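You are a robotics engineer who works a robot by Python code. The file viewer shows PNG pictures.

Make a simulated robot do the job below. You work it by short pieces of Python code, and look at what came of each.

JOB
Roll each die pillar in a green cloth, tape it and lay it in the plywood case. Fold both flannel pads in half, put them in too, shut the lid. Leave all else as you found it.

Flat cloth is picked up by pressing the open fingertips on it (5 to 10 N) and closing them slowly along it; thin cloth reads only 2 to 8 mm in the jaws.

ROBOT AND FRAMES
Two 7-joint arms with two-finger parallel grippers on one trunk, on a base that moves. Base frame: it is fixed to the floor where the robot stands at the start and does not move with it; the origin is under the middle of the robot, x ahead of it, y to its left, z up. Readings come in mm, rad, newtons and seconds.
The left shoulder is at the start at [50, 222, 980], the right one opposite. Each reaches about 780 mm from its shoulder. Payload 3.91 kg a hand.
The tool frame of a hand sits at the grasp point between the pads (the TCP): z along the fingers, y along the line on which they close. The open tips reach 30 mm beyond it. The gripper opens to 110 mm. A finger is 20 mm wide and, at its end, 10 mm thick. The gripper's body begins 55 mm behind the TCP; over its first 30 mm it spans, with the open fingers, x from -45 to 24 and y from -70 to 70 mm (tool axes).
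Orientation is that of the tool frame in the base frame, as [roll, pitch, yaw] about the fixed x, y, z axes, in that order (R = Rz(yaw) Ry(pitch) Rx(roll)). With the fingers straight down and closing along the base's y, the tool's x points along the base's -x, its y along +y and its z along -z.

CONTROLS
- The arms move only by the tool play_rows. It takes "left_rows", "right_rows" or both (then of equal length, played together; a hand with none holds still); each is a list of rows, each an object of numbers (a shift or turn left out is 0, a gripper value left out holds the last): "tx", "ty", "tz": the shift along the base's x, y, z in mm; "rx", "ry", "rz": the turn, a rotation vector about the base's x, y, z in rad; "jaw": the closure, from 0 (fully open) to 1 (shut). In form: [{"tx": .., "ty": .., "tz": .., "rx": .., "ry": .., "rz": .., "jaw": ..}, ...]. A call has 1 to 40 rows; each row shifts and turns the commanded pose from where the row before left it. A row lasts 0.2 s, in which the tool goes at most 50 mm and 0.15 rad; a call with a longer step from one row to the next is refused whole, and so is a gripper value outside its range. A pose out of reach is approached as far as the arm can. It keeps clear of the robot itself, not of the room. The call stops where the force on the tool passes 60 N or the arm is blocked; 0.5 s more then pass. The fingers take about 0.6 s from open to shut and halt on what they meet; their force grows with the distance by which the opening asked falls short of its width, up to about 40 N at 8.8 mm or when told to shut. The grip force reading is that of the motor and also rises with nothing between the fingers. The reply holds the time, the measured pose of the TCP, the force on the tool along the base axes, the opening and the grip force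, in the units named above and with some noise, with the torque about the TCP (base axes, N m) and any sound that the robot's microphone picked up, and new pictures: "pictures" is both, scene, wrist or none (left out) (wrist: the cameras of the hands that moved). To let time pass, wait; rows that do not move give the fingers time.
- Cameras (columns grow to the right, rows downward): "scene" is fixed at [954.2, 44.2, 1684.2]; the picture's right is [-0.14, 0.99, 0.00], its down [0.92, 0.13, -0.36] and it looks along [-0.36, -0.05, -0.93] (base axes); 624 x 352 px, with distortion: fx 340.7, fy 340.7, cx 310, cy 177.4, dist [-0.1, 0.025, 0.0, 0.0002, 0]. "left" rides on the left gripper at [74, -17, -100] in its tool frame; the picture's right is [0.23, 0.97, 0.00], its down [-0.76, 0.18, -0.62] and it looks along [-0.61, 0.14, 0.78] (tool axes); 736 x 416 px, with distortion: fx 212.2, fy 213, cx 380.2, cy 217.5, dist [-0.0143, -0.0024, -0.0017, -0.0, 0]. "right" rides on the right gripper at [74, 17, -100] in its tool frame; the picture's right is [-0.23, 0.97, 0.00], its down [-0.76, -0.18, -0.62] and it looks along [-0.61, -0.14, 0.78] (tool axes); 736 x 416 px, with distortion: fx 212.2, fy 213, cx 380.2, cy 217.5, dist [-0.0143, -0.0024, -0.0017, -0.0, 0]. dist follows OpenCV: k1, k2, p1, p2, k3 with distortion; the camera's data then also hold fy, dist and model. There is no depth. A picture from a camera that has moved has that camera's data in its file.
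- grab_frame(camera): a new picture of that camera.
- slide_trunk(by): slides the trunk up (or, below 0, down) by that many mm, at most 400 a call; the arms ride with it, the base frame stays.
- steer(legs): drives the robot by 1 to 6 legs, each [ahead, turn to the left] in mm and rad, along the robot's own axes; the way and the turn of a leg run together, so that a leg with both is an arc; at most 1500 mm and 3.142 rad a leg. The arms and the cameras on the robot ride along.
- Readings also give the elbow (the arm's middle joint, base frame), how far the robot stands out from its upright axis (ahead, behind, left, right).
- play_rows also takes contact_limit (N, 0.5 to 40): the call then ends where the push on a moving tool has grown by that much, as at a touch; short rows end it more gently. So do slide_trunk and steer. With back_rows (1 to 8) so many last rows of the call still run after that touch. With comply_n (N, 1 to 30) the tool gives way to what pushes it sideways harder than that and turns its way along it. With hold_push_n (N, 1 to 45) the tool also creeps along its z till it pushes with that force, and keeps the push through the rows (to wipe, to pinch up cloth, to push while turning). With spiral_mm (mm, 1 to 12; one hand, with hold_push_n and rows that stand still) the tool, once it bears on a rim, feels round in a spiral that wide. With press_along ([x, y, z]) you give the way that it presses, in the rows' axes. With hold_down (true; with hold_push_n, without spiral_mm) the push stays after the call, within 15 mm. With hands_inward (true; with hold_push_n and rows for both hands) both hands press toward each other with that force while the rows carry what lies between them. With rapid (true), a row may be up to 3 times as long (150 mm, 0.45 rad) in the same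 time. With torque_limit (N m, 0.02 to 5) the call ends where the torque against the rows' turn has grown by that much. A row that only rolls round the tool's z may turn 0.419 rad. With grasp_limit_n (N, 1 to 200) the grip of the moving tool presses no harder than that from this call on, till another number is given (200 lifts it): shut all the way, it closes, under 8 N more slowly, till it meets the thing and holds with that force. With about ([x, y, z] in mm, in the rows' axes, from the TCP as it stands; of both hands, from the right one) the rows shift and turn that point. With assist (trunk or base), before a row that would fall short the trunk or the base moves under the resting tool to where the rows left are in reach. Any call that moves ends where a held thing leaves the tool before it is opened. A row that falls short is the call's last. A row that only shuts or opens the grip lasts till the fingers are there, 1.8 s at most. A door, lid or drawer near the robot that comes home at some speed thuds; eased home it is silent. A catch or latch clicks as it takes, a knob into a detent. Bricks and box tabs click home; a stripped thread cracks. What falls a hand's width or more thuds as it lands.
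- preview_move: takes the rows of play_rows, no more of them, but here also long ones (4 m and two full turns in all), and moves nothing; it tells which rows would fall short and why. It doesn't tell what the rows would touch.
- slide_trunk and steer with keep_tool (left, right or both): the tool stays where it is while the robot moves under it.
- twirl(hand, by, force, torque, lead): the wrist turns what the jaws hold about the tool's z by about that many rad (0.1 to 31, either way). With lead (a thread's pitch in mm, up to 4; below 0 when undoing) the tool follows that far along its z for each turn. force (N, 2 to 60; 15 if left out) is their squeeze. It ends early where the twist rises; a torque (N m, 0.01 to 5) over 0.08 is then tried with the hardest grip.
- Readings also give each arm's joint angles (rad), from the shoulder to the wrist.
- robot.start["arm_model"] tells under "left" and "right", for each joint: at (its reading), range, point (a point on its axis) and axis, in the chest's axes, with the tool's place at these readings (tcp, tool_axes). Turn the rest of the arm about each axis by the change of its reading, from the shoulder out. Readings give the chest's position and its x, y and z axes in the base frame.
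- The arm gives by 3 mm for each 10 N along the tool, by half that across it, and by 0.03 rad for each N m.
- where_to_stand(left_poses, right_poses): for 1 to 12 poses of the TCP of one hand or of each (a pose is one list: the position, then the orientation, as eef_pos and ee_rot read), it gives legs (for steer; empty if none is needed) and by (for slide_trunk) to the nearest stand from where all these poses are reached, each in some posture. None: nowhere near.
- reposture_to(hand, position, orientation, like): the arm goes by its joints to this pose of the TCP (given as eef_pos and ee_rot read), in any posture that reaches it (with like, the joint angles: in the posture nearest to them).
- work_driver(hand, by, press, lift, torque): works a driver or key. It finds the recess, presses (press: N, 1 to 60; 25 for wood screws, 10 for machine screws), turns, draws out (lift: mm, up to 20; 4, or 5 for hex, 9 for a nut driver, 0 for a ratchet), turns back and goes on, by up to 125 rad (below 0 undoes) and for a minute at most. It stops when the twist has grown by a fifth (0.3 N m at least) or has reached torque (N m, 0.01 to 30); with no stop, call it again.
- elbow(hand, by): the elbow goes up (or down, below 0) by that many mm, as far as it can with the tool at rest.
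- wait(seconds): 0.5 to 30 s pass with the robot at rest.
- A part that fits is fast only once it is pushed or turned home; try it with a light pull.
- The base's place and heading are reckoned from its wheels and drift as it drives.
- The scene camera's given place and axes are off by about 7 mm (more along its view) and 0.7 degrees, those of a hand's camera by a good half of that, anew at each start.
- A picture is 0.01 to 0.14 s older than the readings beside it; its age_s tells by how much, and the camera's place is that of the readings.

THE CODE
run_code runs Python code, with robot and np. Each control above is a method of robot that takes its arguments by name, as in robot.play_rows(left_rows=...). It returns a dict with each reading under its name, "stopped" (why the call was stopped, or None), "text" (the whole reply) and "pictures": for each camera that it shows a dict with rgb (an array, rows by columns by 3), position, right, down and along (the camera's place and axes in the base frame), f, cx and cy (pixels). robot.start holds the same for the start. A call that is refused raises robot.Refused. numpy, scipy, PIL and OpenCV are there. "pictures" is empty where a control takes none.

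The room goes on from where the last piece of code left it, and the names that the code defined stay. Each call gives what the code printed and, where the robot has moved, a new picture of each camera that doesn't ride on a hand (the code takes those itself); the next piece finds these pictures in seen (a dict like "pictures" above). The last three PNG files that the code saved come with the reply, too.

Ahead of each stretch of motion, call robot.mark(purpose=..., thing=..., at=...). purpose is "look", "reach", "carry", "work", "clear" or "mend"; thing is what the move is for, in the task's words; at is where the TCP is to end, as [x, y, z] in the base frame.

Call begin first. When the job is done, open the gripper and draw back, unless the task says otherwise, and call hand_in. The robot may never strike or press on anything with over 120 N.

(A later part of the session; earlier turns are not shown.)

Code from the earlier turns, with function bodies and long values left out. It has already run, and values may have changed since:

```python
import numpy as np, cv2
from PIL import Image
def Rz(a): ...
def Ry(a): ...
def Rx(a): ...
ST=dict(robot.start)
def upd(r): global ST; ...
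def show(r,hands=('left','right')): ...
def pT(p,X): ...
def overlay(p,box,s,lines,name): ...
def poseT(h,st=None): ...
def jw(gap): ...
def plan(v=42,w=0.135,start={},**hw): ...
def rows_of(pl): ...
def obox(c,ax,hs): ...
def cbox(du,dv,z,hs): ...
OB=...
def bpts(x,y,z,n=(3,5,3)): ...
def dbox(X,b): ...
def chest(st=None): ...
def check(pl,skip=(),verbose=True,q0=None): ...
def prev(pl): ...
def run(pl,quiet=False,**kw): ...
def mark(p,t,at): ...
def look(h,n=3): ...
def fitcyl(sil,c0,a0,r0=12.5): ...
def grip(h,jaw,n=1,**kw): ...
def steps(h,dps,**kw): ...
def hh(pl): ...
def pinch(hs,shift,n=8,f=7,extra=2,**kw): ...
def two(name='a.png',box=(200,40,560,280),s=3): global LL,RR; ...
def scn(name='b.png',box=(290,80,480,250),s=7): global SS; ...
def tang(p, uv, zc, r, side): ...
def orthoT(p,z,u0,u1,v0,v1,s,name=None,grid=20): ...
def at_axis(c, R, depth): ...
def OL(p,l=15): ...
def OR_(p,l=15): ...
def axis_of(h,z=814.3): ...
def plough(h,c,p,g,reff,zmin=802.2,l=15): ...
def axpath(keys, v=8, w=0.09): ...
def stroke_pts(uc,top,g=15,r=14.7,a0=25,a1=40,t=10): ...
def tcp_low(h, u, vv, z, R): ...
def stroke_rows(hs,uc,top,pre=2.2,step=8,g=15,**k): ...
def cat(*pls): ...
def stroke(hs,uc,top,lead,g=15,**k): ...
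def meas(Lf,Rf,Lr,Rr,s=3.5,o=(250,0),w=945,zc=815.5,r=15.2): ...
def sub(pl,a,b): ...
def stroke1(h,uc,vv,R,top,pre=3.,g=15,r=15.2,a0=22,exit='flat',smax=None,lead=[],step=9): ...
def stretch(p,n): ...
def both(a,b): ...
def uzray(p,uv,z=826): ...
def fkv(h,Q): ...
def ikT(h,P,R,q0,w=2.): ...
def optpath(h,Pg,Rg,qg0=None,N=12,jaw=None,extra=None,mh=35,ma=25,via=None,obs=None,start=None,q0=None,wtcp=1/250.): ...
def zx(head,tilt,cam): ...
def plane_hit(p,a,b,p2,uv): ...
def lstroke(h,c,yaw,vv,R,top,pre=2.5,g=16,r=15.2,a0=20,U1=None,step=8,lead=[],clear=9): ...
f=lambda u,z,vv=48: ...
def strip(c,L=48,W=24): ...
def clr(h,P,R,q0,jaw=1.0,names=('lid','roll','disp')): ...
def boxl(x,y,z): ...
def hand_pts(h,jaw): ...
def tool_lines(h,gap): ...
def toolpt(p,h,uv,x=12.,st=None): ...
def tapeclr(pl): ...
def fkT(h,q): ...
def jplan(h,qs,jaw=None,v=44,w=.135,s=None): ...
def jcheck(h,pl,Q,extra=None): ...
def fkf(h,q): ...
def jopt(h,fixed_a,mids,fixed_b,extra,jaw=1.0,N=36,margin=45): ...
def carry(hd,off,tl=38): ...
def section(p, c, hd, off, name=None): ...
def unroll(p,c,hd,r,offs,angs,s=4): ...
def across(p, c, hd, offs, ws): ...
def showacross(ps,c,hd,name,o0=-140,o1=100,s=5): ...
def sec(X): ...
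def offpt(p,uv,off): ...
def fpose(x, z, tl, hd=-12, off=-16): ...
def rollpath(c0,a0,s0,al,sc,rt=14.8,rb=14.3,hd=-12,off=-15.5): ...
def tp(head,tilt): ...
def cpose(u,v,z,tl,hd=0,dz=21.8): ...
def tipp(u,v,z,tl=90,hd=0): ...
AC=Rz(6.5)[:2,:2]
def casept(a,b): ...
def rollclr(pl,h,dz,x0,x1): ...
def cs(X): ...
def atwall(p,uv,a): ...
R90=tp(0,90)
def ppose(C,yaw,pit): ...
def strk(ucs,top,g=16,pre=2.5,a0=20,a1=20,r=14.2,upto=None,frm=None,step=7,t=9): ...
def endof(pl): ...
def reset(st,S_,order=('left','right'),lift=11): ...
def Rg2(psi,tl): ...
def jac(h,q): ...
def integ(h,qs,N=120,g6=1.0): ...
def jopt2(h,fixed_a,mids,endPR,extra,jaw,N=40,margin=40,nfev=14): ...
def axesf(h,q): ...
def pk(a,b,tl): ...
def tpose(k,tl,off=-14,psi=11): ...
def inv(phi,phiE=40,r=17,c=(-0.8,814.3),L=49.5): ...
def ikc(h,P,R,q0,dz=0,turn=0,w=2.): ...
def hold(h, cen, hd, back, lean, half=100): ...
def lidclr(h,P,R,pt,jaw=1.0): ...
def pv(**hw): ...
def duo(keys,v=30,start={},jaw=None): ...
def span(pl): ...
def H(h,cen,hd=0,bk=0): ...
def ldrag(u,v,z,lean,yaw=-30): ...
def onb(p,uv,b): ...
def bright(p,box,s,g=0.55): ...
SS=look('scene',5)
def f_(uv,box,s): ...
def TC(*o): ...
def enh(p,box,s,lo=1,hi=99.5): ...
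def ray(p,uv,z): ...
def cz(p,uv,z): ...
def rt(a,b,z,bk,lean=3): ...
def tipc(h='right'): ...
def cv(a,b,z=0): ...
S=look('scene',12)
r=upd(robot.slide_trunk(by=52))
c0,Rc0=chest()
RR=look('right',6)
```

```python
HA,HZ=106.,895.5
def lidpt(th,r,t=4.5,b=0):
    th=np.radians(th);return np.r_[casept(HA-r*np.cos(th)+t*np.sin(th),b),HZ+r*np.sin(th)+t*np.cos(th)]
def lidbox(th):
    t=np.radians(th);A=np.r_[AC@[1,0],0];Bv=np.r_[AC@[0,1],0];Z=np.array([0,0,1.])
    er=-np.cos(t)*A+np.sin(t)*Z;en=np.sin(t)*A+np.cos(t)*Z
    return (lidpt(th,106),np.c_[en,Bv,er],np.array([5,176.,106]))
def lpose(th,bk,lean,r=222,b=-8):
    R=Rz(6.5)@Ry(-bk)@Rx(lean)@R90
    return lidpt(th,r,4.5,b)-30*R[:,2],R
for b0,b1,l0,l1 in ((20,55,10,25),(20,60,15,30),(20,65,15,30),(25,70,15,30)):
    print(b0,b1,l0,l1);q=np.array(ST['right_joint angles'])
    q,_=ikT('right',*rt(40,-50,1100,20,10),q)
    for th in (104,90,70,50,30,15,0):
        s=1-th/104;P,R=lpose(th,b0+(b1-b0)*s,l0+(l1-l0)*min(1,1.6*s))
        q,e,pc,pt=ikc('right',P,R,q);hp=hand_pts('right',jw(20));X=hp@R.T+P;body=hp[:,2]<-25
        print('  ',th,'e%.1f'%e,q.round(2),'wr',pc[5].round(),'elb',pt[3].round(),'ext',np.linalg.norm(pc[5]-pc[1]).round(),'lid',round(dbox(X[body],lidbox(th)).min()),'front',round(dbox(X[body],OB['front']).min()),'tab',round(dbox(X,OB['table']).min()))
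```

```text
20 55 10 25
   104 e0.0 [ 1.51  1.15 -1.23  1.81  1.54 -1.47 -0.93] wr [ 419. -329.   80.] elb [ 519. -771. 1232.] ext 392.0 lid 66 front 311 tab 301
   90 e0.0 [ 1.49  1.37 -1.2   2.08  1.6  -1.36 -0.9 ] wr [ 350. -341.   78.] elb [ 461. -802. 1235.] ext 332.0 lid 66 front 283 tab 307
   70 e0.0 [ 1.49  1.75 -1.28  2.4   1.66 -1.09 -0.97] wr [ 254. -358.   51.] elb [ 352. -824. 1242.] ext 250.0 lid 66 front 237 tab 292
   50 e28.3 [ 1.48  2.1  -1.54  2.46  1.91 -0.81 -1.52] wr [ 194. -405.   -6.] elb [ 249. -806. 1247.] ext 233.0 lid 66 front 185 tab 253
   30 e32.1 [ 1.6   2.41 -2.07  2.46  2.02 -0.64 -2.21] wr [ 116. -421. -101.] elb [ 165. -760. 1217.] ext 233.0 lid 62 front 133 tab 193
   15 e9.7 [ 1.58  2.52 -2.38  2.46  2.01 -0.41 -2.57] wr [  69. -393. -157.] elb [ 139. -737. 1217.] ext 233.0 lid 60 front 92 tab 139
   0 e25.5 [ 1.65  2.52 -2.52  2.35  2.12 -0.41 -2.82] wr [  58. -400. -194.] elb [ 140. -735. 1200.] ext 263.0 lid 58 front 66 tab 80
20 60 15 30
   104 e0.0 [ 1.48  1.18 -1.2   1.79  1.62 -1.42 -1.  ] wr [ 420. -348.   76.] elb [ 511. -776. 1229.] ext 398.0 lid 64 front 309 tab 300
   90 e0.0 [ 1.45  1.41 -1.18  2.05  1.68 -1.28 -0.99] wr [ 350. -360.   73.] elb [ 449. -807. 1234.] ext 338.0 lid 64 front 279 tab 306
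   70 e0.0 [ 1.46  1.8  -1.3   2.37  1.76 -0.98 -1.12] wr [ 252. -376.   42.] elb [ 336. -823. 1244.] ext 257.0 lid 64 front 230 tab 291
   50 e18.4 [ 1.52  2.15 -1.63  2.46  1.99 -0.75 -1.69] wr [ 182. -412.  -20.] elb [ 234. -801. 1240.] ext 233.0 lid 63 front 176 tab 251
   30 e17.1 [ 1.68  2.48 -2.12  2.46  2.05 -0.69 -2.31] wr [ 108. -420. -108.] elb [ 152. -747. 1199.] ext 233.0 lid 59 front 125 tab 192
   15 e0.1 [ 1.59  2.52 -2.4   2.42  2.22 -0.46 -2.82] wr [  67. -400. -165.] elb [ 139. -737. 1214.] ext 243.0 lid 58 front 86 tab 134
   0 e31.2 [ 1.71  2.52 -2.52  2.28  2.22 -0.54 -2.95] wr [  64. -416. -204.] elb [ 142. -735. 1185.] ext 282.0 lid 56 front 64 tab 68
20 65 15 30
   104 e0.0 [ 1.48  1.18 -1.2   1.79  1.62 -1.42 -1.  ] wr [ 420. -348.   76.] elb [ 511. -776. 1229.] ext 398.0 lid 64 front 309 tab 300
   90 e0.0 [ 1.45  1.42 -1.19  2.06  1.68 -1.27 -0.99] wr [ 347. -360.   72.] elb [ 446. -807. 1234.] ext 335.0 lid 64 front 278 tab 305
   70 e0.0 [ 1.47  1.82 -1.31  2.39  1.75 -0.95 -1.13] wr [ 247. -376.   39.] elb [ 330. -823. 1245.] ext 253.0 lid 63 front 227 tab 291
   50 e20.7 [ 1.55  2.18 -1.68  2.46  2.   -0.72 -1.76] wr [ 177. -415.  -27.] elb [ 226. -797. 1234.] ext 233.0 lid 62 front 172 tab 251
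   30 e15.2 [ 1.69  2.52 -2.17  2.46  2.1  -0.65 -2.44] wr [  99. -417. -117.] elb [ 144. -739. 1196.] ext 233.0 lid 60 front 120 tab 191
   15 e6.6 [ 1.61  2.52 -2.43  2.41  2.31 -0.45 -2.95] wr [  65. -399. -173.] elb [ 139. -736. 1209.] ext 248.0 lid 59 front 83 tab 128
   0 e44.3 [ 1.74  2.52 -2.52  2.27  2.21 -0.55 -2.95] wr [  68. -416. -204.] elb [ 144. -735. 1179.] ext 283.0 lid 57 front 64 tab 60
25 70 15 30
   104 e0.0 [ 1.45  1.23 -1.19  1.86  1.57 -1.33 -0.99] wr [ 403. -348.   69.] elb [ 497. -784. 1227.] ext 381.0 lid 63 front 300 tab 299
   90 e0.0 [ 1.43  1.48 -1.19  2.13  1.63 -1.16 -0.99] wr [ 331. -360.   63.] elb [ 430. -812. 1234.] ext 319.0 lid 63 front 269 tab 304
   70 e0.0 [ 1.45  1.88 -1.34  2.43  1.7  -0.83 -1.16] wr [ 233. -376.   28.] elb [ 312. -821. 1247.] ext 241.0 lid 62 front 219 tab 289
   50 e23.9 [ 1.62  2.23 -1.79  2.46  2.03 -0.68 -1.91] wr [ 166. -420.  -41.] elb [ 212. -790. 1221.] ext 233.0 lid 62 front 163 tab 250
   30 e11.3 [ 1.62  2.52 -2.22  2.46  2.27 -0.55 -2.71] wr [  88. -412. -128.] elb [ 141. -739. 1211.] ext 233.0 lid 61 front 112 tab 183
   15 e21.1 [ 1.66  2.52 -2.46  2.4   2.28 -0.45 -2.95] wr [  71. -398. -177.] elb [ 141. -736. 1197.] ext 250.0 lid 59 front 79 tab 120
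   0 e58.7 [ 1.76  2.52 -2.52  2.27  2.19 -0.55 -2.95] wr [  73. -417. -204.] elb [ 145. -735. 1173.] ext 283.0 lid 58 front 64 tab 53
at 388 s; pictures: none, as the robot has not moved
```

```python
csave=c0.copy()
for back in (130,170):
  c0=csave-back*Rc0[:,0]
  for b0,b1,l0,l1 in ((22,55,10,20),(22,62,10,20),(22,62,5,10)):
    print(back,b0,b1,l0,l1);q=np.array(ST['right_joint angles'])
    q=ikc('right',*rt(40,-50,1100,20,10),q)[0]
    for th in (104,90,70,50,30,15,0):
        s=1-th/104;P,R=lpose(th,b0+(b1-b0)*s,l0+(l1-l0)*min(1,1.6*s))
        q,e,pc,pt=ikc('right',P,R,q);hp=hand_pts('right',jw(20));X=hp@R.T+P;body=hp[:,2]<-25
        print('  ',th,'e%.1f'%e,q.round(2),'wr',pc[5].round(),'elb',pt[3].round(),'ext',np.linalg.norm(pc[5]-pc[1]).round(),'lid',round(dbox(X[body],lidbox(th)).min()),'tab',round(dbox(X,OB['table']).min()))
c0=csave
```

```text
130 22 55 10 20
   104 e0.0 [ 1.59  0.78 -1.32  1.18  1.5  -1.4  -1.21] wr [ 542. -329.   77.] elb [ 466. -708. 1242.] ext 509.0 lid 65 tab 300
   90 e0.0 [ 1.55  1.01 -1.29  1.55  1.51 -1.33 -1.08] wr [ 474. -337.   76.] elb [ 422. -760. 1236.] ext 445.0 lid 66 tab 306
   70 e0.0 [ 1.48  1.32 -1.29  1.98  1.5  -1.14 -0.97] wr [ 378. -348.   50.] elb [ 345. -812. 1231.] ext 355.0 lid 67 tab 292
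   50 e0.0 [ 1.39  1.62 -1.4   2.29  1.4  -0.82 -0.95] wr [ 294. -359.   -3.] elb [ 259. -836. 1236.] ext 280.0 lid 68 tab 253
   30 e0.1 [ 1.31  1.82 -1.71  2.43  0.99 -0.45 -0.84] wr [ 227. -365.  -78.] elb [ 202. -838. 1245.] ext 241.0 lid 65 tab 193
   15 e0.1 [ 1.71  1.89 -2.36  2.41  0.46 -0.31 -0.63] wr [ 193. -365. -144.] elb [ 177. -835. 1209.] ext 248.0 lid 63 tab 139
   0 e0.3 [ 1.51  1.66 -2.52  2.26 -0.99 -0.42  0.73] wr [ 173. -365. -215.] elb [ 239. -838. 1219.] ext 286.0 lid 61 tab 81
130 22 62 10 20
   104 e0.0 [ 1.59  0.78 -1.32  1.18  1.5  -1.4  -1.21] wr [ 542. -329.   77.] elb [ 466. -708. 1242.] ext 509.0 lid 65 tab 300
   90 e0.0 [ 1.54  1.02 -1.29  1.57  1.5  -1.31 -1.07] wr [ 470. -337.   75.] elb [ 420. -762. 1235.] ext 442.0 lid 66 tab 306
   70 e0.0 [ 1.47  1.34 -1.29  2.01  1.47 -1.1  -0.96] wr [ 371. -348.   46.] elb [ 338. -814. 1230.] ext 348.0 lid 67 tab 292
   50 e0.0 [ 1.37  1.66 -1.43  2.32  1.32 -0.74 -0.93] wr [ 284. -359.  -12.] elb [ 249. -837. 1238.] ext 271.0 lid 68 tab 252
   30 e0.1 [ 1.42  1.85 -1.87  2.45  0.77 -0.37 -0.73] wr [ 215. -365.  -92.] elb [ 191. -838. 1238.] ext 237.0 lid 66 tab 192
   15 e0.3 [ 1.8   1.95 -2.52  2.39  0.1  -0.24 -0.41] wr [ 180. -365. -161.] elb [ 161. -831. 1195.] ext 251.0 lid 64 tab 137
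   0 e0.2 [ 1.39  1.58 -2.52  2.22 -1.27 -0.62  0.95] wr [ 160. -365. -237.] elb [ 259. -836. 1217.] ext 297.0 lid 62 tab 71
130 22 62 5 10
   104 e0.0 [ 1.61  0.76 -1.36  1.21  1.43 -1.42 -1.14] wr [ 541. -310.   79.] elb [ 470. -703. 1247.] ext 505.0 lid 67 tab 301
   90 e0.0 [ 1.58  0.99 -1.33  1.6   1.4  -1.37 -0.98] wr [ 469. -314.   78.] elb [ 426. -756. 1241.] ext 436.0 lid 68 tab 307
   70 e0.0 [ 1.52  1.29 -1.33  2.06  1.32 -1.21 -0.81] wr [ 368. -320.   50.] elb [ 353. -808. 1233.] ext 336.0 lid 70 tab 293
   50 e0.0 [ 1.41  1.59 -1.44  2.4   1.07 -0.94 -0.65] wr [ 278. -325.   -6.] elb [ 270. -835. 1234.] ext 250.0 lid 71 tab 253
   30 e20.3 [ 1.31  1.77 -1.77  2.46  0.51 -0.53 -0.43] wr [ 224. -347.  -91.] elb [ 216. -839. 1240.] ext 233.0 lid 70 tab 193
   15 e7.2 [ 1.3   1.72 -2.17  2.46 -0.48 -0.6   0.27] wr [ 174. -334. -162.] elb [ 224. -839. 1231.] ext 233.0 lid 69 tab 139
   0 e0.0 [ 1.11  1.5  -2.29  2.31 -0.96 -0.88  0.66] wr [ 152. -328. -232.] elb [ 281. -831. 1206.] ext 274.0 lid 67 tab 77
170 22 55 10 20
   104 e0.1 [ 1.62  0.62 -1.34  0.87  1.51 -1.38 -1.36] wr [ 582. -329.   77.] elb [ 450. -671. 1250.] ext 548.0 lid 65 tab 300
   90 e0.0 [ 1.57  0.88 -1.31  1.34  1.51 -1.32 -1.17] wr [ 514. -337.   76.] elb [ 408. -738. 1239.] ext 484.0 lid 66 tab 306
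   70 e0.0 [ 1.48  1.2  -1.3   1.81  1.49 -1.15 -1.03] wr [ 418. -348.   50.] elb [ 336. -800. 1228.] ext 392.0 lid 67 tab 292
   50 e0.0 [ 1.37  1.49 -1.38  2.14  1.4  -0.85 -0.97] wr [ 334. -359.   -3.] elb [ 257. -834. 1229.] ext 315.0 lid 68 tab 253
   30 e0.0 [ 1.25  1.68 -1.59  2.32  1.03 -0.48 -0.82] wr [ 267. -365.  -78.] elb [ 203. -843. 1237.] ext 272.0 lid 65 tab 193
   15 e0.2 [ 1.38  1.69 -2.02  2.31  0.24 -0.3  -0.26] wr [ 233. -365. -144.] elb [ 197. -843. 1228.] ext 273.0 lid 63 tab 139
   0 e0.2 [ 1.2   1.55 -2.12  2.18 -0.85 -0.41  0.71] wr [ 213. -365. -215.] elb [ 234. -838. 1215.] ext 305.0 lid 61 tab 81
170 22 62 10 20
   104 e0.1 [ 1.62  0.62 -1.34  0.87  1.51 -1.38 -1.36] wr [ 582. -329.   77.] elb [ 450. -671. 1250.] ext 548.0 lid 65 tab 300
   90 e0.0 [ 1.56  0.9  -1.31  1.36  1.5  -1.3  -1.16] wr [ 510. -337.   75.] elb [ 406. -741. 1238.] ext 480.0 lid 66 tab 306
   70 e0.0 [ 1.47  1.23 -1.3   1.85  1.46 -1.1  -1.02] wr [ 411. -348.   46.] elb [ 330. -803. 1227.] ext 385.0 lid 67 tab 292
   50 e0.0 [ 1.36  1.53 -1.4   2.18  1.33 -0.77 -0.95] wr [ 324. -359.  -12.] elb [ 248. -836. 1230.] ext 306.0 lid 68 tab 252
   30 e0.1 [ 1.28  1.7  -1.7   2.34  0.78 -0.39 -0.66] wr [ 255. -365.  -92.] elb [ 196. -843. 1237.] ext 266.0 lid 66 tab 192
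   15 e0.2 [ 1.84  1.75 -2.52  2.31 -0.1  -0.28 -0.06] wr [ 220. -365. -161.] elb [ 180. -843. 1207.] ext 274.0 lid 64 tab 137
   0 e0.1 [ 1.47  1.48 -2.52  2.15 -1.16 -0.6   0.96] wr [ 200. -365. -237.] elb [ 251. -835. 1214.] ext 314.0 lid 62 tab 71
170 22 62 5 10
   104 e0.0 [ 1.64  0.6  -1.38  0.91  1.44 -1.39 -1.28] wr [ 581. -310.   79.] elb [ 452. -667. 1254.] ext 544.0 lid 67 tab 301
   90 e0.0 [ 1.6   0.87 -1.36  1.4   1.41 -1.34 -1.07] wr [ 509. -314.   78.] elb [ 410. -735. 1245.] ext 474.0 lid 68 tab 307
   70 e0.0 [ 1.53  1.18 -1.35  1.89  1.31 -1.2  -0.86] wr [ 408. -320.   50.] elb [ 341. -796. 1233.] ext 374.0 lid 70 tab 293
   50 e0.0 [ 1.41  1.46 -1.43  2.26  1.08 -0.95 -0.68] wr [ 318. -325.   -6.] elb [ 266. -831. 1228.] ext 287.0 lid 71 tab 253
   30 e0.1 [ 1.26  1.64 -1.66  2.44  0.46 -0.68 -0.32] wr [ 248. -328.  -85.] elb [ 215. -842. 1232.] ext 240.0 lid 70 tab 193
   15 e0.1 [ 1.11  1.61 -1.87  2.41 -0.28 -0.64  0.19] wr [ 211. -328. -156.] elb [ 219. -841. 1225.] ext 248.0 lid 69 tab 139
   0 e0.0 [ 0.92  1.45 -1.97  2.24 -0.82 -0.8   0.6 ] wr [ 192. -328. -232.] elb [ 252. -832. 1195.] ext 292.0 lid 67 tab 77
at 388 s; pictures: none, as the robot has not moved
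```

```python
pl=plan(right=[(*rt(42,-88,1000,16,5),jw(14)),(*rt(75,-45,1120,19,8),jw(28)),(*rt(150,-12,1158,22,10),jw(32),30)])
check(pl);prev(pl)
mark('reach','lid handle of the plywood case',lpose(104,22,10)[0])
r=run(pl)
RR=look('right',6);Image.fromarray(RR['rgb']).resize((1472,832),Image.LANCZOS).save('a.png')
RH1=RR
Image.fromarray(bright(RR,(270,100,470,260),7,.9)).save('b.png')
```

```text
right rows 10 ikerr 0.0 q [ 1.56  1.16 -1.13  1.84  1.58 -1.58 -0.92] elbow [ 514. -774. 1241.] {}
every row is in reach
stopped: None t 390.8
right T [ 773.  -554.2 1185.8] z [ 0.34  0.21 -0.91] y [-0.92 -0.1  -0.37] F [-1.3 -0.1  1.2] gap 33.2 gf 0.1 q [1.59, 1.169, -1.178, 1.845, 1.592, -1.559, -0.916] el [ 511. -775. 1247.]
  err [-0.   0.2  0.4] 0.25
at 391 s; pictures: scene, a.png, b.png
```

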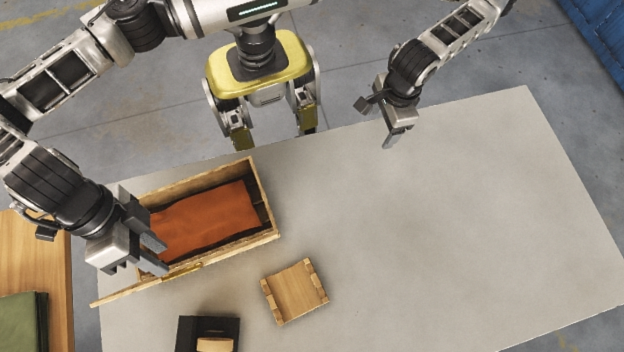

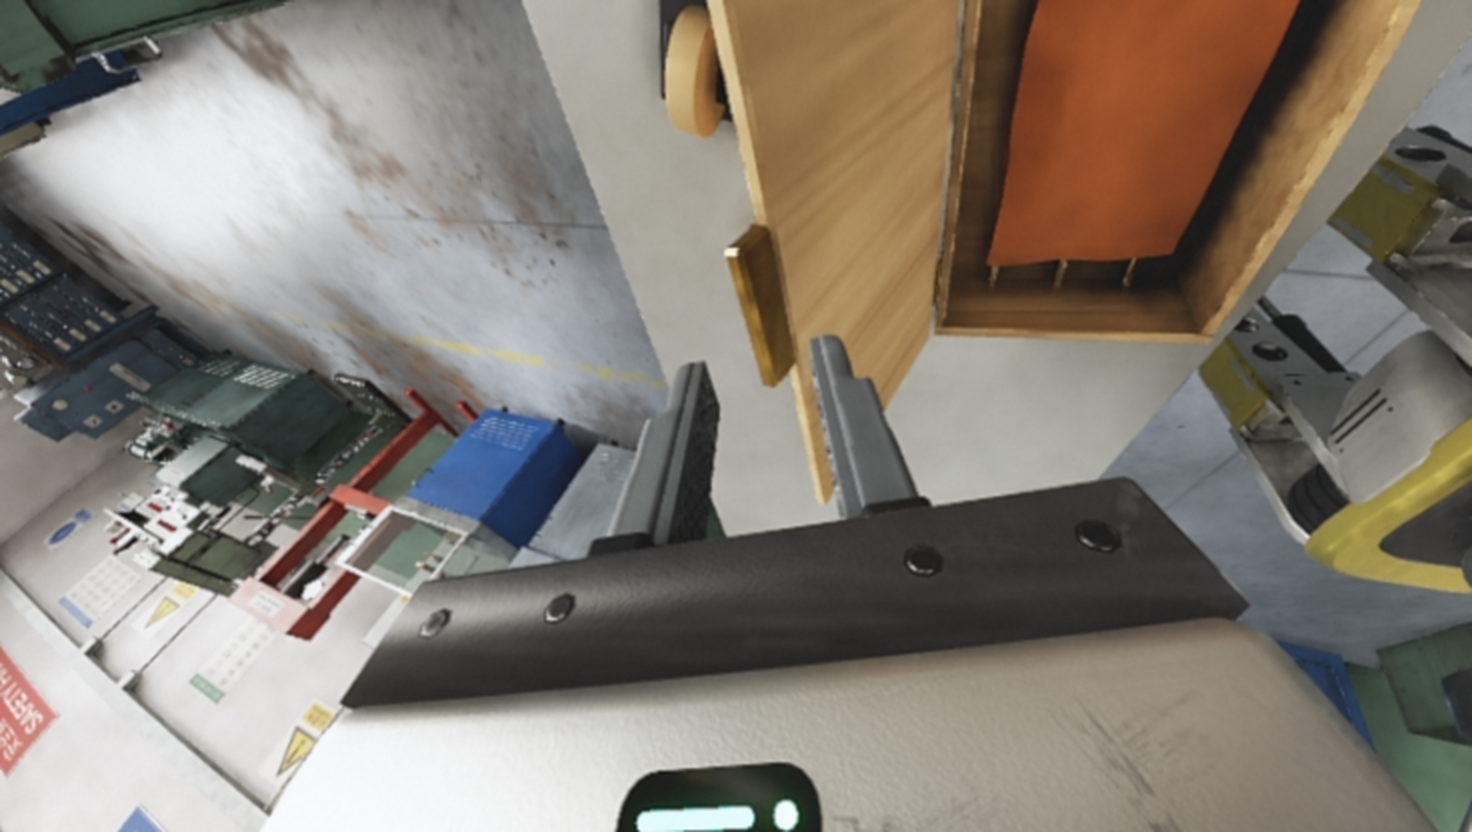

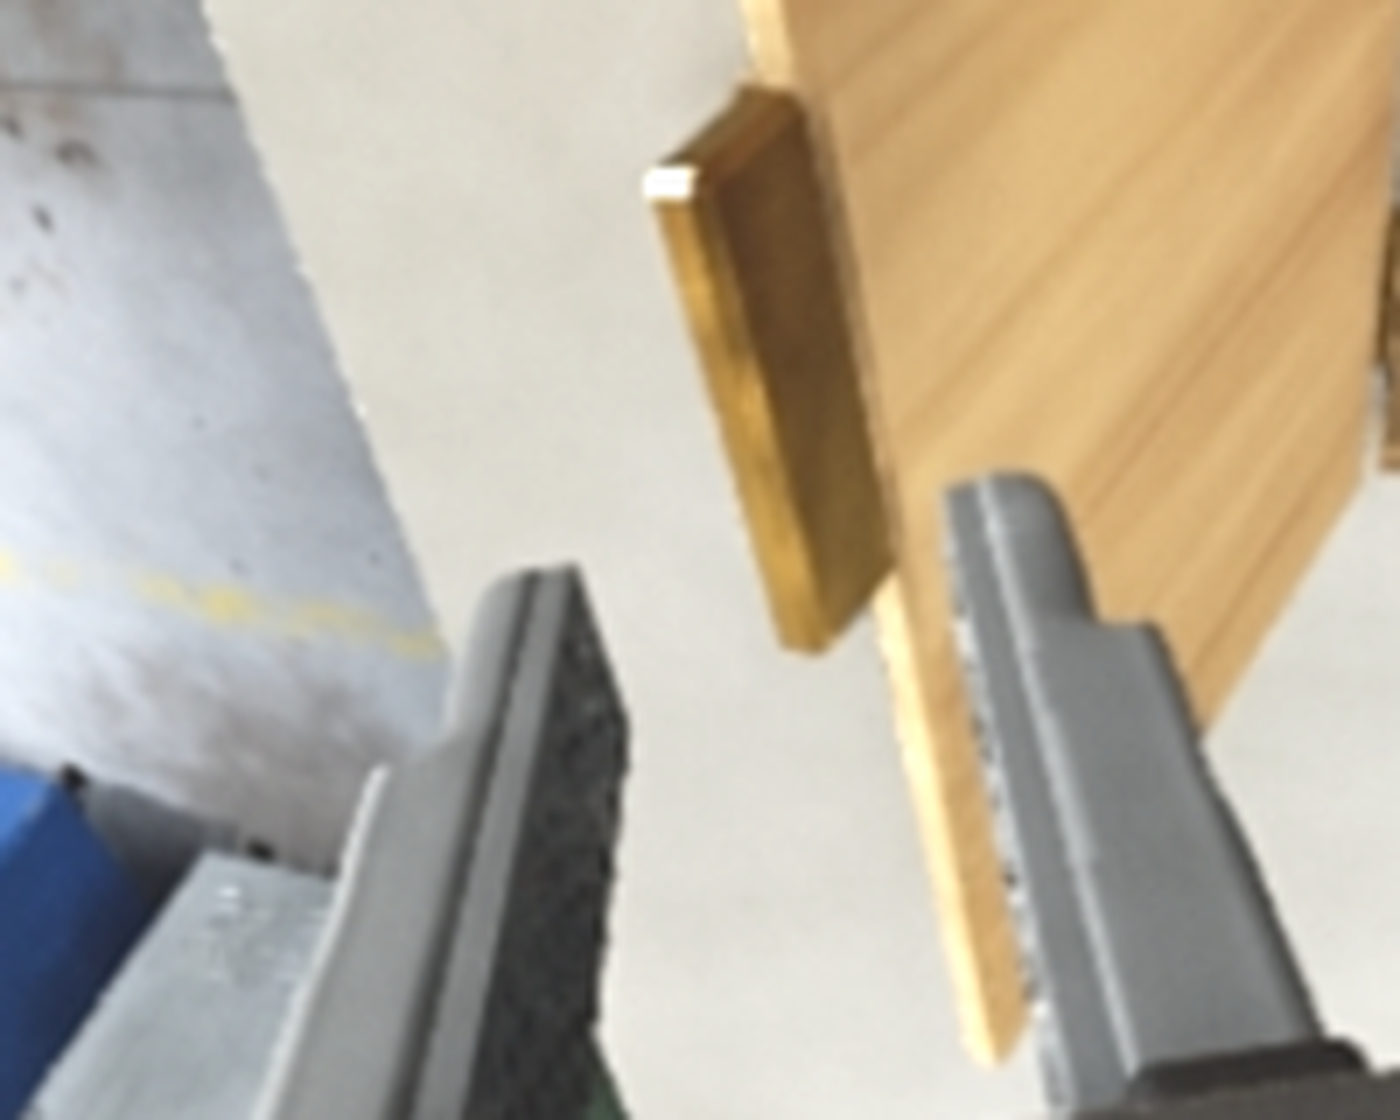

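```python
bx=(270,100)
print('topR far',TC((RR,f_((645,182),bx,7)),(S,f_((305,722),(150,252),24))))
print('topL far',TC((RR,f_((782,648),bx,7)),(S,f_((1215,388),(150,252),24))))
for nm,uv,b in (('topR far',(645,182),-35),('topR near',(712,182),-35),('topL far',(782,648),35),('topL near',(825,655),35),('baseR near',(803,98),-35),('baseR far',(742,88),-35),('baseL near',(893,562),35),('lid L far',(968,1058),175),('lid L near',(1005,1065),175),('lid L bottom',(1362,485),175),('case back L outer',(1384,468),175)):
    print(nm,onb(RR,f_(uv,bx,7),b))
L=[]
for t in (0,9):
    L.append([lidpt(104,r_,t,b_) for r_,b_ in ((0,-175),(211,-175),(211,175),(0,175),(0,-175))])
L=[np.vstack([np.linspace(l[i],l[i+1],30) for i in range(4)]) for l in L]
L+= [[lidpt(104,r_,t,b_) for r_,b_ in ((211,-35),(233,-35),(233,35),(211,35))] for t in (0,9)]
L+=[np.vstack([np.linspace(np.r_[casept(*p),895],np.r_[casept(*q_),895],30) for p,q_ in (((105,-100),(105,175)),((105,175),(-105,175)),((-105,175),(-105,0)))])]
overlay(RR,(320,0,720,270),4,L,'a.png');
```

```text
topR far (array([ 174. ,  -34.7, 1117.7]), array([0.8, 0.8]))
topL far (array([ 174.1,   33.1, 1117.9]), array([0.2, 0.2]))
topR far [ 174.9  -35.  1117.2]
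topR near [ 166.6  -35.  1118. ]
topL far [ 175.5   35.  1115.9]
topL near [ 168.6   35.  1116.6]
baseR near [ 162.3  -35.  1099.8]
baseR far [ 171.2  -35.  1096.1]
baseL near [ 164.5   35.  1096.3]
lid L far [ 170.6  175.  1096.1]
lid L near [ 162.3  175.  1096.2]
lid L bottom [108.5 175.  892.8]
case back L outer [103.3 175.  884.8]
at 391 s; pictures: a.png
```

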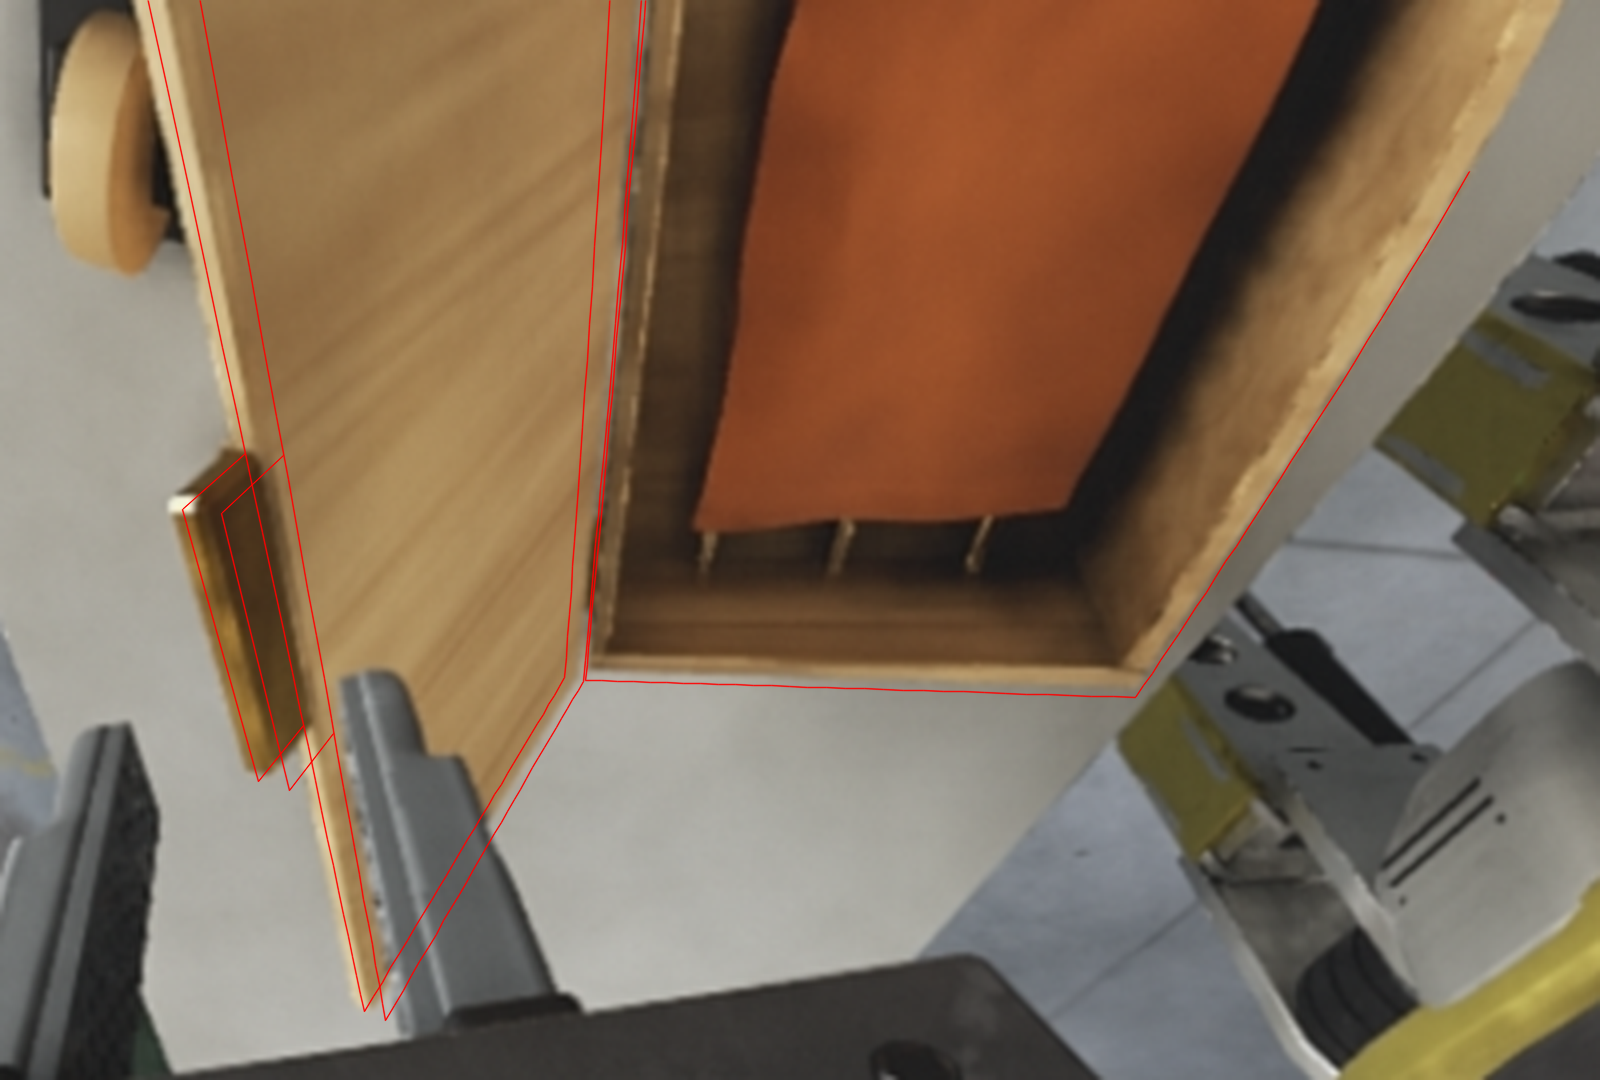

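```python
HA,HZ=106.,893.5
def bkof(th): return np.interp(th,[0,30,60,90,104.6],[50,41,32,24,22]) if th>=0 else 50.
def tabpose(th,d=11,lean=10,b=-6,bk=None,dy=0):
    bk=bkof(th) if bk is None else bk;phi=np.radians(bk-(90-th))
    Rb=Rz(6.5)@Ry(-bk);R=Rb@Rx(lean)@R90
    zp=Rb@np.array([0,0,-1.]);yf=Rb@np.array([1.,0,0])
    lo=min(-4*np.cos(phi),-d*np.tan(phi)-4/np.cos(phi));hi=max(4*np.cos(phi),-d*np.tan(phi)+4/np.cos(phi))
    tip=lidpt(th,233,6.2,b)+d*zp+((lo+hi)/2+dy)*yf
    return tip-30*R[:,2],R
for th in (104.6,90,60,30,0):
    P,R=tabpose(th);print(th,cs(P+30*R[:,2]),round(bkof(th)-(90-th),1))
for back in (140,160):
  c0=csave-back*Rc0[:,0]
  for lean in (8,13):
    print(back,lean);q=np.array(ST['right_joint angles'])
    for th in (104.6,90,70,50,40,30,20,10,0):
        P,R=tabpose(th,lean=lean)
        q,e,pc,pt=ikc('right',P,R,q)
        print('  ',th,'e%.1f'%e,q.round(2),'elb',pt[3].round(),'ext',np.linalg.norm(pc[5]-pc[1]).round())
c0=csave
```

```text
104.6 [ 170.2   -6.  1105.4] 36.6
90 [ 114.1   -6.  1115.3] 24.0
60 [   0.5   -6.  1089. ] 2.0
30 [ -83.9   -6.  1008.5] -19.0
0 [-114.9   -6.   897. ] -40.0
140 8
   104.6 e0.0 [ 1.57  0.71 -1.29  1.09  1.44 -1.41 -1.23] elb [ 468. -691. 1240.] ext 522.0
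   90 e0.0 [ 1.55  0.91 -1.28  1.47  1.44 -1.42 -1.06] elb [ 432. -741. 1236.] ext 462.0
   70 e0.0 [ 1.49  1.19 -1.27  1.93  1.39 -1.32 -0.87] elb [ 368. -795. 1230.] ext 367.0
   50 e0.0 [ 1.39  1.46 -1.33  2.29  1.23 -1.11 -0.71] elb [ 295. -828. 1229.] ext 279.0
   40 e0.0 [ 1.31  1.58 -1.41  2.42  1.04 -0.98 -0.62] elb [ 263. -835. 1232.] ext 245.0
   30 e7.7 [ 1.2   1.65 -1.5   2.46  0.82 -0.82 -0.53] elb [ 243. -838. 1236.] ext 233.0
   20 e12.2 [ 1.08  1.67 -1.62  2.46  0.44 -0.67 -0.31] elb [ 236. -839. 1237.] ext 233.0
   10 e1.2 [ 0.98  1.62 -1.77  2.46 -0.05 -0.7   0.03] elb [ 246. -838. 1229.] ext 233.0
   0 e0.0 [ 0.88  1.53 -1.85  2.37 -0.4  -0.74  0.28] elb [ 265. -834. 1209.] ext 258.0
140 13
   104.6 e0.0 [ 1.55  0.72 -1.25  1.05  1.51 -1.39 -1.3 ] elb [ 466. -695. 1235.] ext 527.0
   90 e0.0 [ 1.52  0.93 -1.23  1.44  1.51 -1.39 -1.13] elb [ 427. -746. 1231.] ext 467.0
   70 e0.0 [ 1.45  1.23 -1.23  1.9   1.48 -1.26 -0.95] elb [ 359. -800. 1226.] ext 374.0
   50 e0.0 [ 1.35  1.51 -1.3   2.25  1.33 -1.01 -0.83] elb [ 283. -831. 1230.] ext 288.0
   40 e0.0 [ 1.28  1.62 -1.39  2.38  1.16 -0.86 -0.75] elb [ 249. -838. 1236.] ext 255.0
   30 e0.0 [ 1.2   1.7  -1.52  2.46  0.88 -0.7  -0.61] elb [ 227. -840. 1242.] ext 235.0
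   20 e1.9 [ 1.16  1.72 -1.71  2.46  0.49 -0.57 -0.38] elb [ 221. -840. 1241.] ext 233.0
   10 e0.1 [ 1.13  1.68 -1.9   2.43 -0.02 -0.53 -0.01] elb [ 231. -839. 1233.] ext 243.0
   0 e0.1 [ 1.04  1.57 -2.    2.33 -0.48 -0.58  0.35] elb [ 256. -836. 1218.] ext 269.0
160 8
   104.6 e0.1 [ 1.59  0.62 -1.3   0.93  1.44 -1.4  -1.31] elb [ 459. -672. 1244.] ext 541.0
   90 e0.0 [ 1.56  0.85 -1.29  1.35  1.43 -1.41 -1.11] elb [ 424. -730. 1238.] ext 481.0
   70 e0.0 [ 1.5   1.14 -1.28  1.84  1.39 -1.31 -0.9 ] elb [ 361. -788. 1229.] ext 386.0
   50 e0.0 [ 1.39  1.4  -1.33  2.21  1.23 -1.12 -0.73] elb [ 292. -824. 1226.] ext 298.0
   40 e0.0 [ 1.31  1.51 -1.4   2.35  1.06 -0.99 -0.64] elb [ 260. -834. 1228.] ext 263.0
   30 e0.0 [ 1.22  1.59 -1.5   2.43  0.79 -0.86 -0.5 ] elb [ 238. -839. 1230.] ext 241.0
   20 e0.0 [ 1.12  1.61 -1.62  2.46  0.44 -0.75 -0.29] elb [ 231. -840. 1230.] ext 234.0
   10 e0.0 [ 1.01  1.58 -1.74  2.42  0.04 -0.71 -0.02] elb [ 238. -838. 1221.] ext 245.0
   0 e0.0 [ 0.89  1.49 -1.8   2.32 -0.32 -0.72  0.23] elb [ 255. -834. 1204.] ext 269.0
160 13
   104.6 e0.1 [ 1.57  0.63 -1.26  0.89  1.51 -1.39 -1.38] elb [ 458. -675. 1240.] ext 546.0
   90 e0.0 [ 1.53  0.87 -1.24  1.33  1.51 -1.38 -1.18] elb [ 420. -734. 1232.] ext 486.0
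   70 e0.0 [ 1.45  1.17 -1.23  1.81  1.47 -1.26 -0.98] elb [ 354. -793. 1225.] ext 392.0
   50 e0.0 [ 1.34  1.44 -1.3   2.18  1.33 -1.03 -0.84] elb [ 280. -828. 1226.] ext 306.0
   40 e0.0 [ 1.27  1.56 -1.37  2.31  1.17 -0.87 -0.76] elb [ 248. -837. 1231.] ext 273.0
   30 e0.0 [ 1.19  1.64 -1.48  2.39  0.91 -0.72 -0.62] elb [ 226. -840. 1235.] ext 251.0
   20 e0.0 [ 1.12  1.66 -1.63  2.42  0.53 -0.59 -0.39] elb [ 219. -841. 1236.] ext 245.0
   10 e0.1 [ 1.05  1.62 -1.77  2.38  0.06 -0.53 -0.05] elb [ 227. -840. 1228.] ext 256.0
   0 e0.1 [ 0.93  1.53 -1.83  2.28 -0.38 -0.56  0.3 ] elb [ 246. -836. 1212.] ext 280.0
at 391 s; pictures: none, as the robot has not moved
```

```python
mark('reach','lid handle of the plywood case',tabpose(104.6)[0])
r=upd(robot.steer(legs=[[-165,0]],keep_tool='right'));show(r);print(r['robot x, y, heading'])
c_ch,R_ch=chest();c0,Rc0=chest();print(c0)
RR=look('right',6);Image.fromarray(bright(RR,(270,100,470,260),7,.9)).save('b.png');print(tipc())
```

```text
stopped: None t 394.7
left T [ 422.3 -109.8 1062. ] z [-0.01 -0.09 -1.  ] y [-1.    0.    0.01] F [ 0.7 -0.9  1.5] gap 78.4 gf 0.0 q [1.532, 1.002, -1.473, 2.224, -1.501, 1.557, -0.464] el [ 277.  155. 1232.]
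right T [ 767.2 -555.8 1186.2] z [ 0.34  0.22 -0.92] y [-0.92 -0.1  -0.37] F [-0.4  0.6  2. ] gap 33.2 gf 0.1 q [1.641, 0.651, -1.206, 0.948, 1.442, -1.522, -1.314] el [ 444. -681. 1261.]
[223.5, -265.2, 0.504]
[ 104.4  -329.74 1237.  ]
[ 144.   -12.7 1158.8]
at 395 s; pictures: scene, b.png
```

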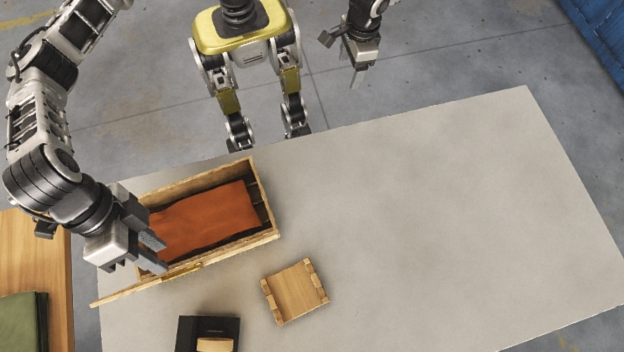

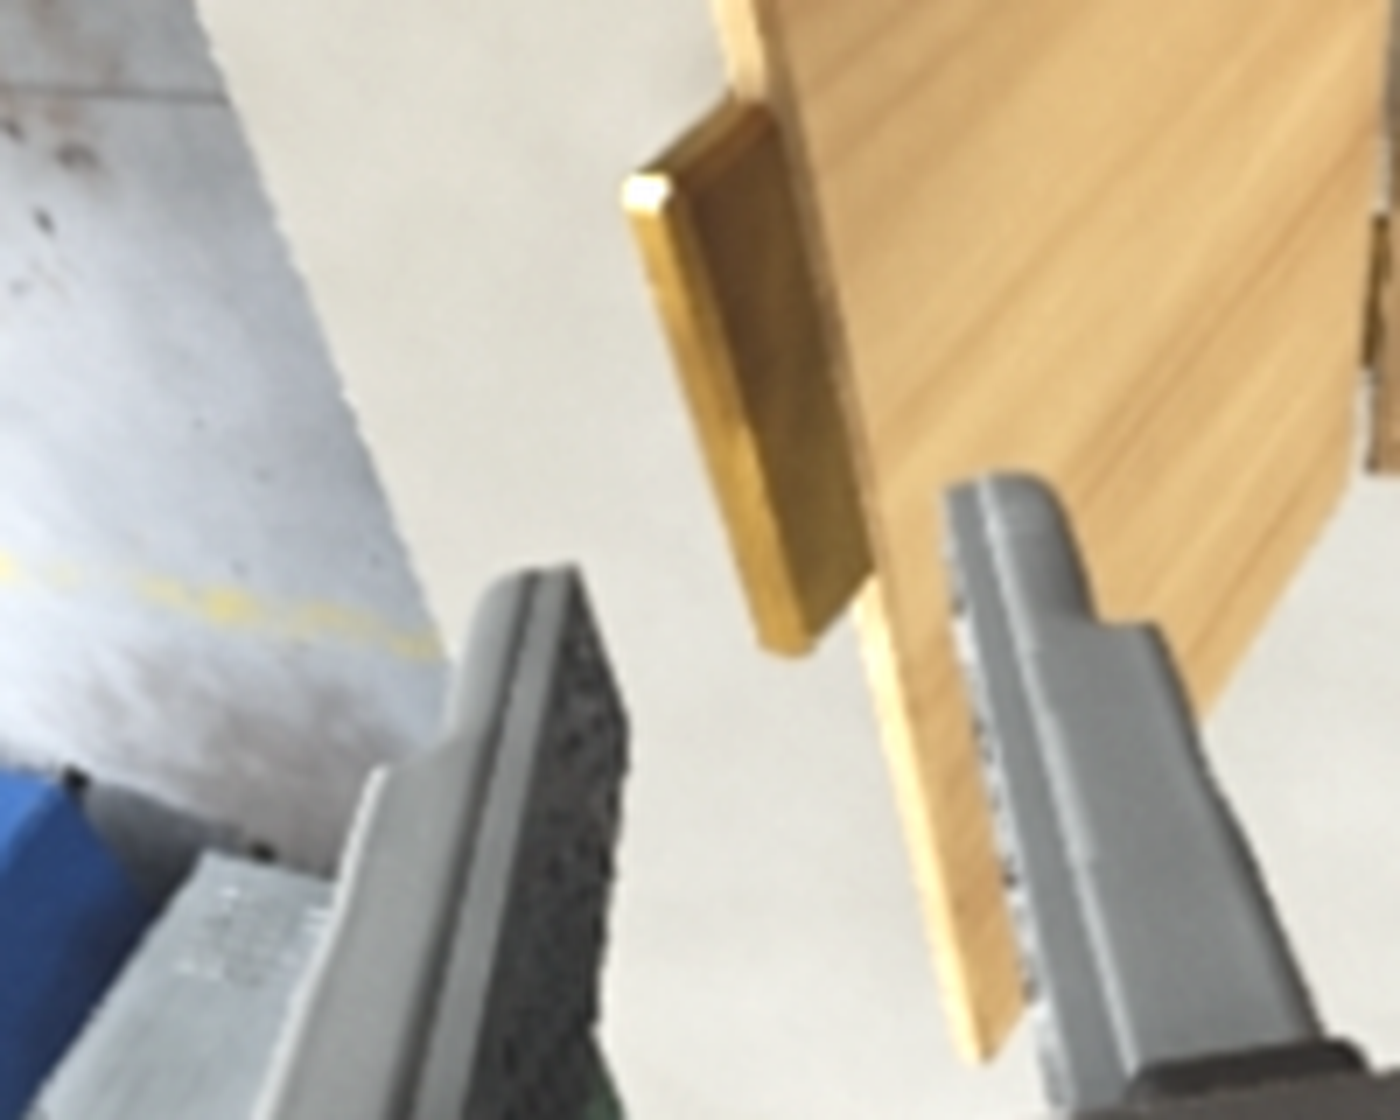

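```python
m=[]
for nm,uv0,uv,b in (('topR far',(645,182),(622,191),-35),('topL far',(782,648),(760,650),35),('baseL near',(893,562),(875,565),35),('lid L far',(968,1058),(958,1055),175),('lid L bottom',(1362,485),(1350,490),175)):
    a0=onb(RH1,f_(uv0,bx,7),b);a1=onb(RR,f_(uv,bx,7),b);print(nm,a0,a1,(a1-a0).round(1));m.append(a1-a0)
print(np.mean(m,0))
```

```text
topR far [ 174.9  -35.  1117.2] [ 172.1  -35.  1117.4] [-2.8  0.   0.2]
topL far [ 175.5   35.  1115.9] [ 173.3   35.  1116.2] [-2.2  0.   0.3]
baseL near [ 164.5   35.  1096.3] [ 161.5   35.  1096.7] [-3.   0.   0.4]
lid L far [ 170.6  175.  1096.1] [ 167.5  175.  1096.1] [-3.1  0.   0. ]
lid L bottom [108.5 175.  892.8] [105.6 175.  895.6] [-2.9  0.   2.8]
[-2.8   0.    0.74]
at 395 s; pictures: none, as the robot has not moved
```

```python
HA=103.2
def tabp(th,**k): return tabpose(th,lean=11,**k)
P1,R1=tabp(104.6);zp=Rz(6.5)@Ry(-22)@np.array([0,0,-1.])
ins=plan(right=[(P1-32*zp,R1,jw(32),14),(P1-8*zp,R1,jw(27),12),(P1,R1,jw(21),5)])
def arc(ths,**k):
    F=[tabp(t,**k) for t in ths];return {'right':(np.array([f[0] for f in F]),np.array([f[1] for f in F]),np.full(len(F),jw(21)))}
a1=arc([104.6,103.5,101.5,99,96,93]);a2=arc([93,90,85,79,72,65,58,51,44,37,30.5,24.5,19,14.5,11,8.5,7]);a3=arc([7,5.5,4.2,3,2,1.2,.5,0])
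check(cat(ins,a1,a2,a3),skip=('lid',));prev(cat(ins,a1,a2,a3))
r=run(ins,contact_limit=8)
RR=look('right',4);Image.fromarray(bright(RR,(270,100,470,260),7,.9)).save('a.png');print(tipc())
```

```text
right rows 35 ikerr 0.0 q [ 0.81  1.5  -1.69  2.27 -0.33 -0.61  0.24] elbow [ 242. -835. 1207.] {('front', 'hand'): (9, 35)}
every row is in reach
stopped: None t 397.8
right T [ 788.7 -546.9 1132.9] z [ 0.34  0.23 -0.91] y [-0.92 -0.1  -0.37] F [-1.9 -0.2  4.2] gap 21.0 gf 3.5 q [1.548, 0.59, -1.199, 0.843, 1.424, -1.412, -1.382] el [ 454. -664. 1238.]
  err [-1.   0.1  0.2] 0.24
[ 166.3   -5.8 1105.6]
at 398 s; pictures: scene, a.png
```

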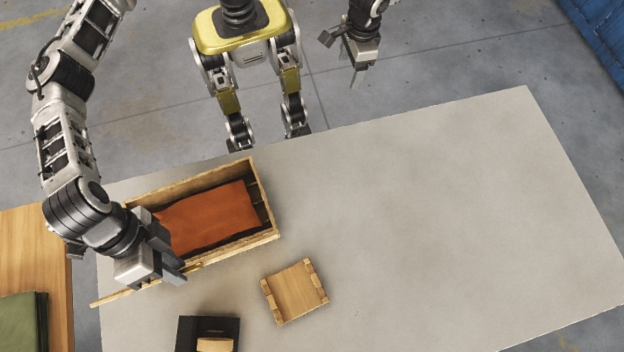

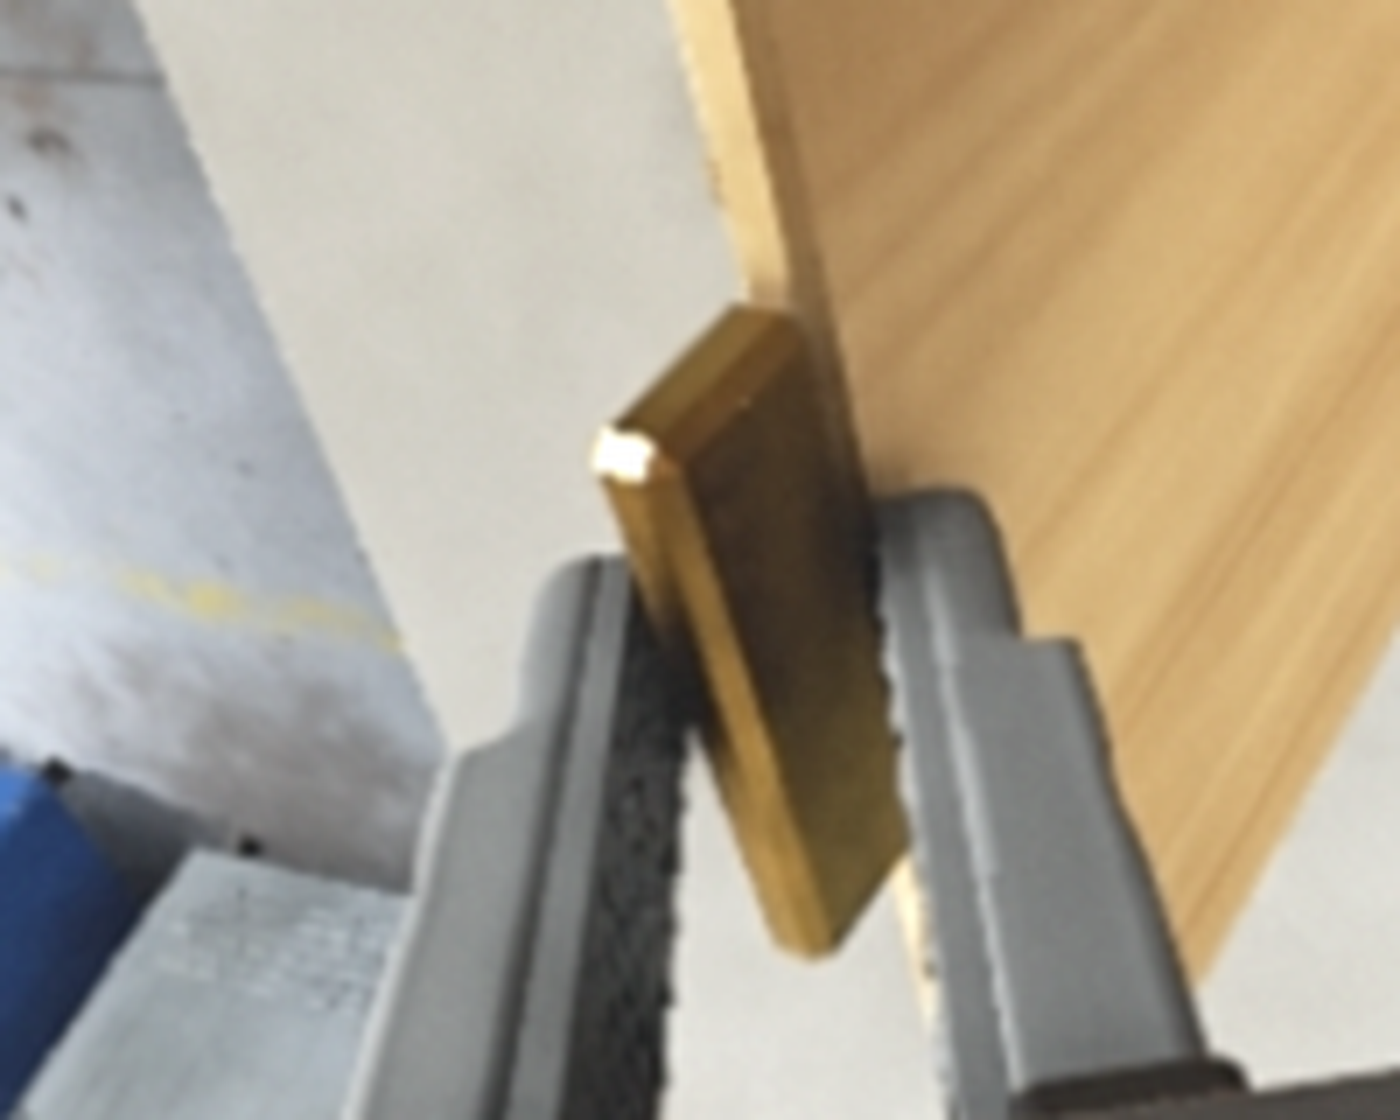

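```python
def tabq(th):
    phi=abs(bkof(th)-(90-th));return tabpose(th,d=11+3.3*phi/40,lean=11)
def arc(ths):
    F=[tabq(t) for t in ths];return {'right':(np.array([f[0] for f in F]),np.array([f[1] for f in F]),np.full(len(F),jw(28)))}
a1=arc([104.6,103.8,102.6,100.8,98.5,96,93.5])
a1['right'][0][0],a1['right'][1][0]=ins['right'][0][-1],ins['right'][1][-1]
a1['right'][0][1]=a1['right'][0][1]-3*zp;a1['right'][2][0]=jw(21)
mark('work','shut the lid of the plywood case',tabq(0)[0])
r=run(a1,contact_limit=12)
RR=look('right',4);Image.fromarray(bright(RR,(270,100,470,260),7,.9)).save('a.png');print(tipc())
```

```text
stopped: None t 400.0
right T [ 747.4 -551.4 1138.3] z [ 0.37  0.23 -0.9 ] y [-0.91 -0.1  -0.4 ] F [2.  0.5 0.9] gap 28.0 gf 0.1 q [1.496, 0.775, -1.176, 1.208, 1.412, -1.421, -1.21] el [ 427. -713. 1228.]
  err [ 0.2  0.4 -0.7] 0.39
[ 125.7   -5.8 1111.3]
at 400 s; pictures: scene, a.png
```

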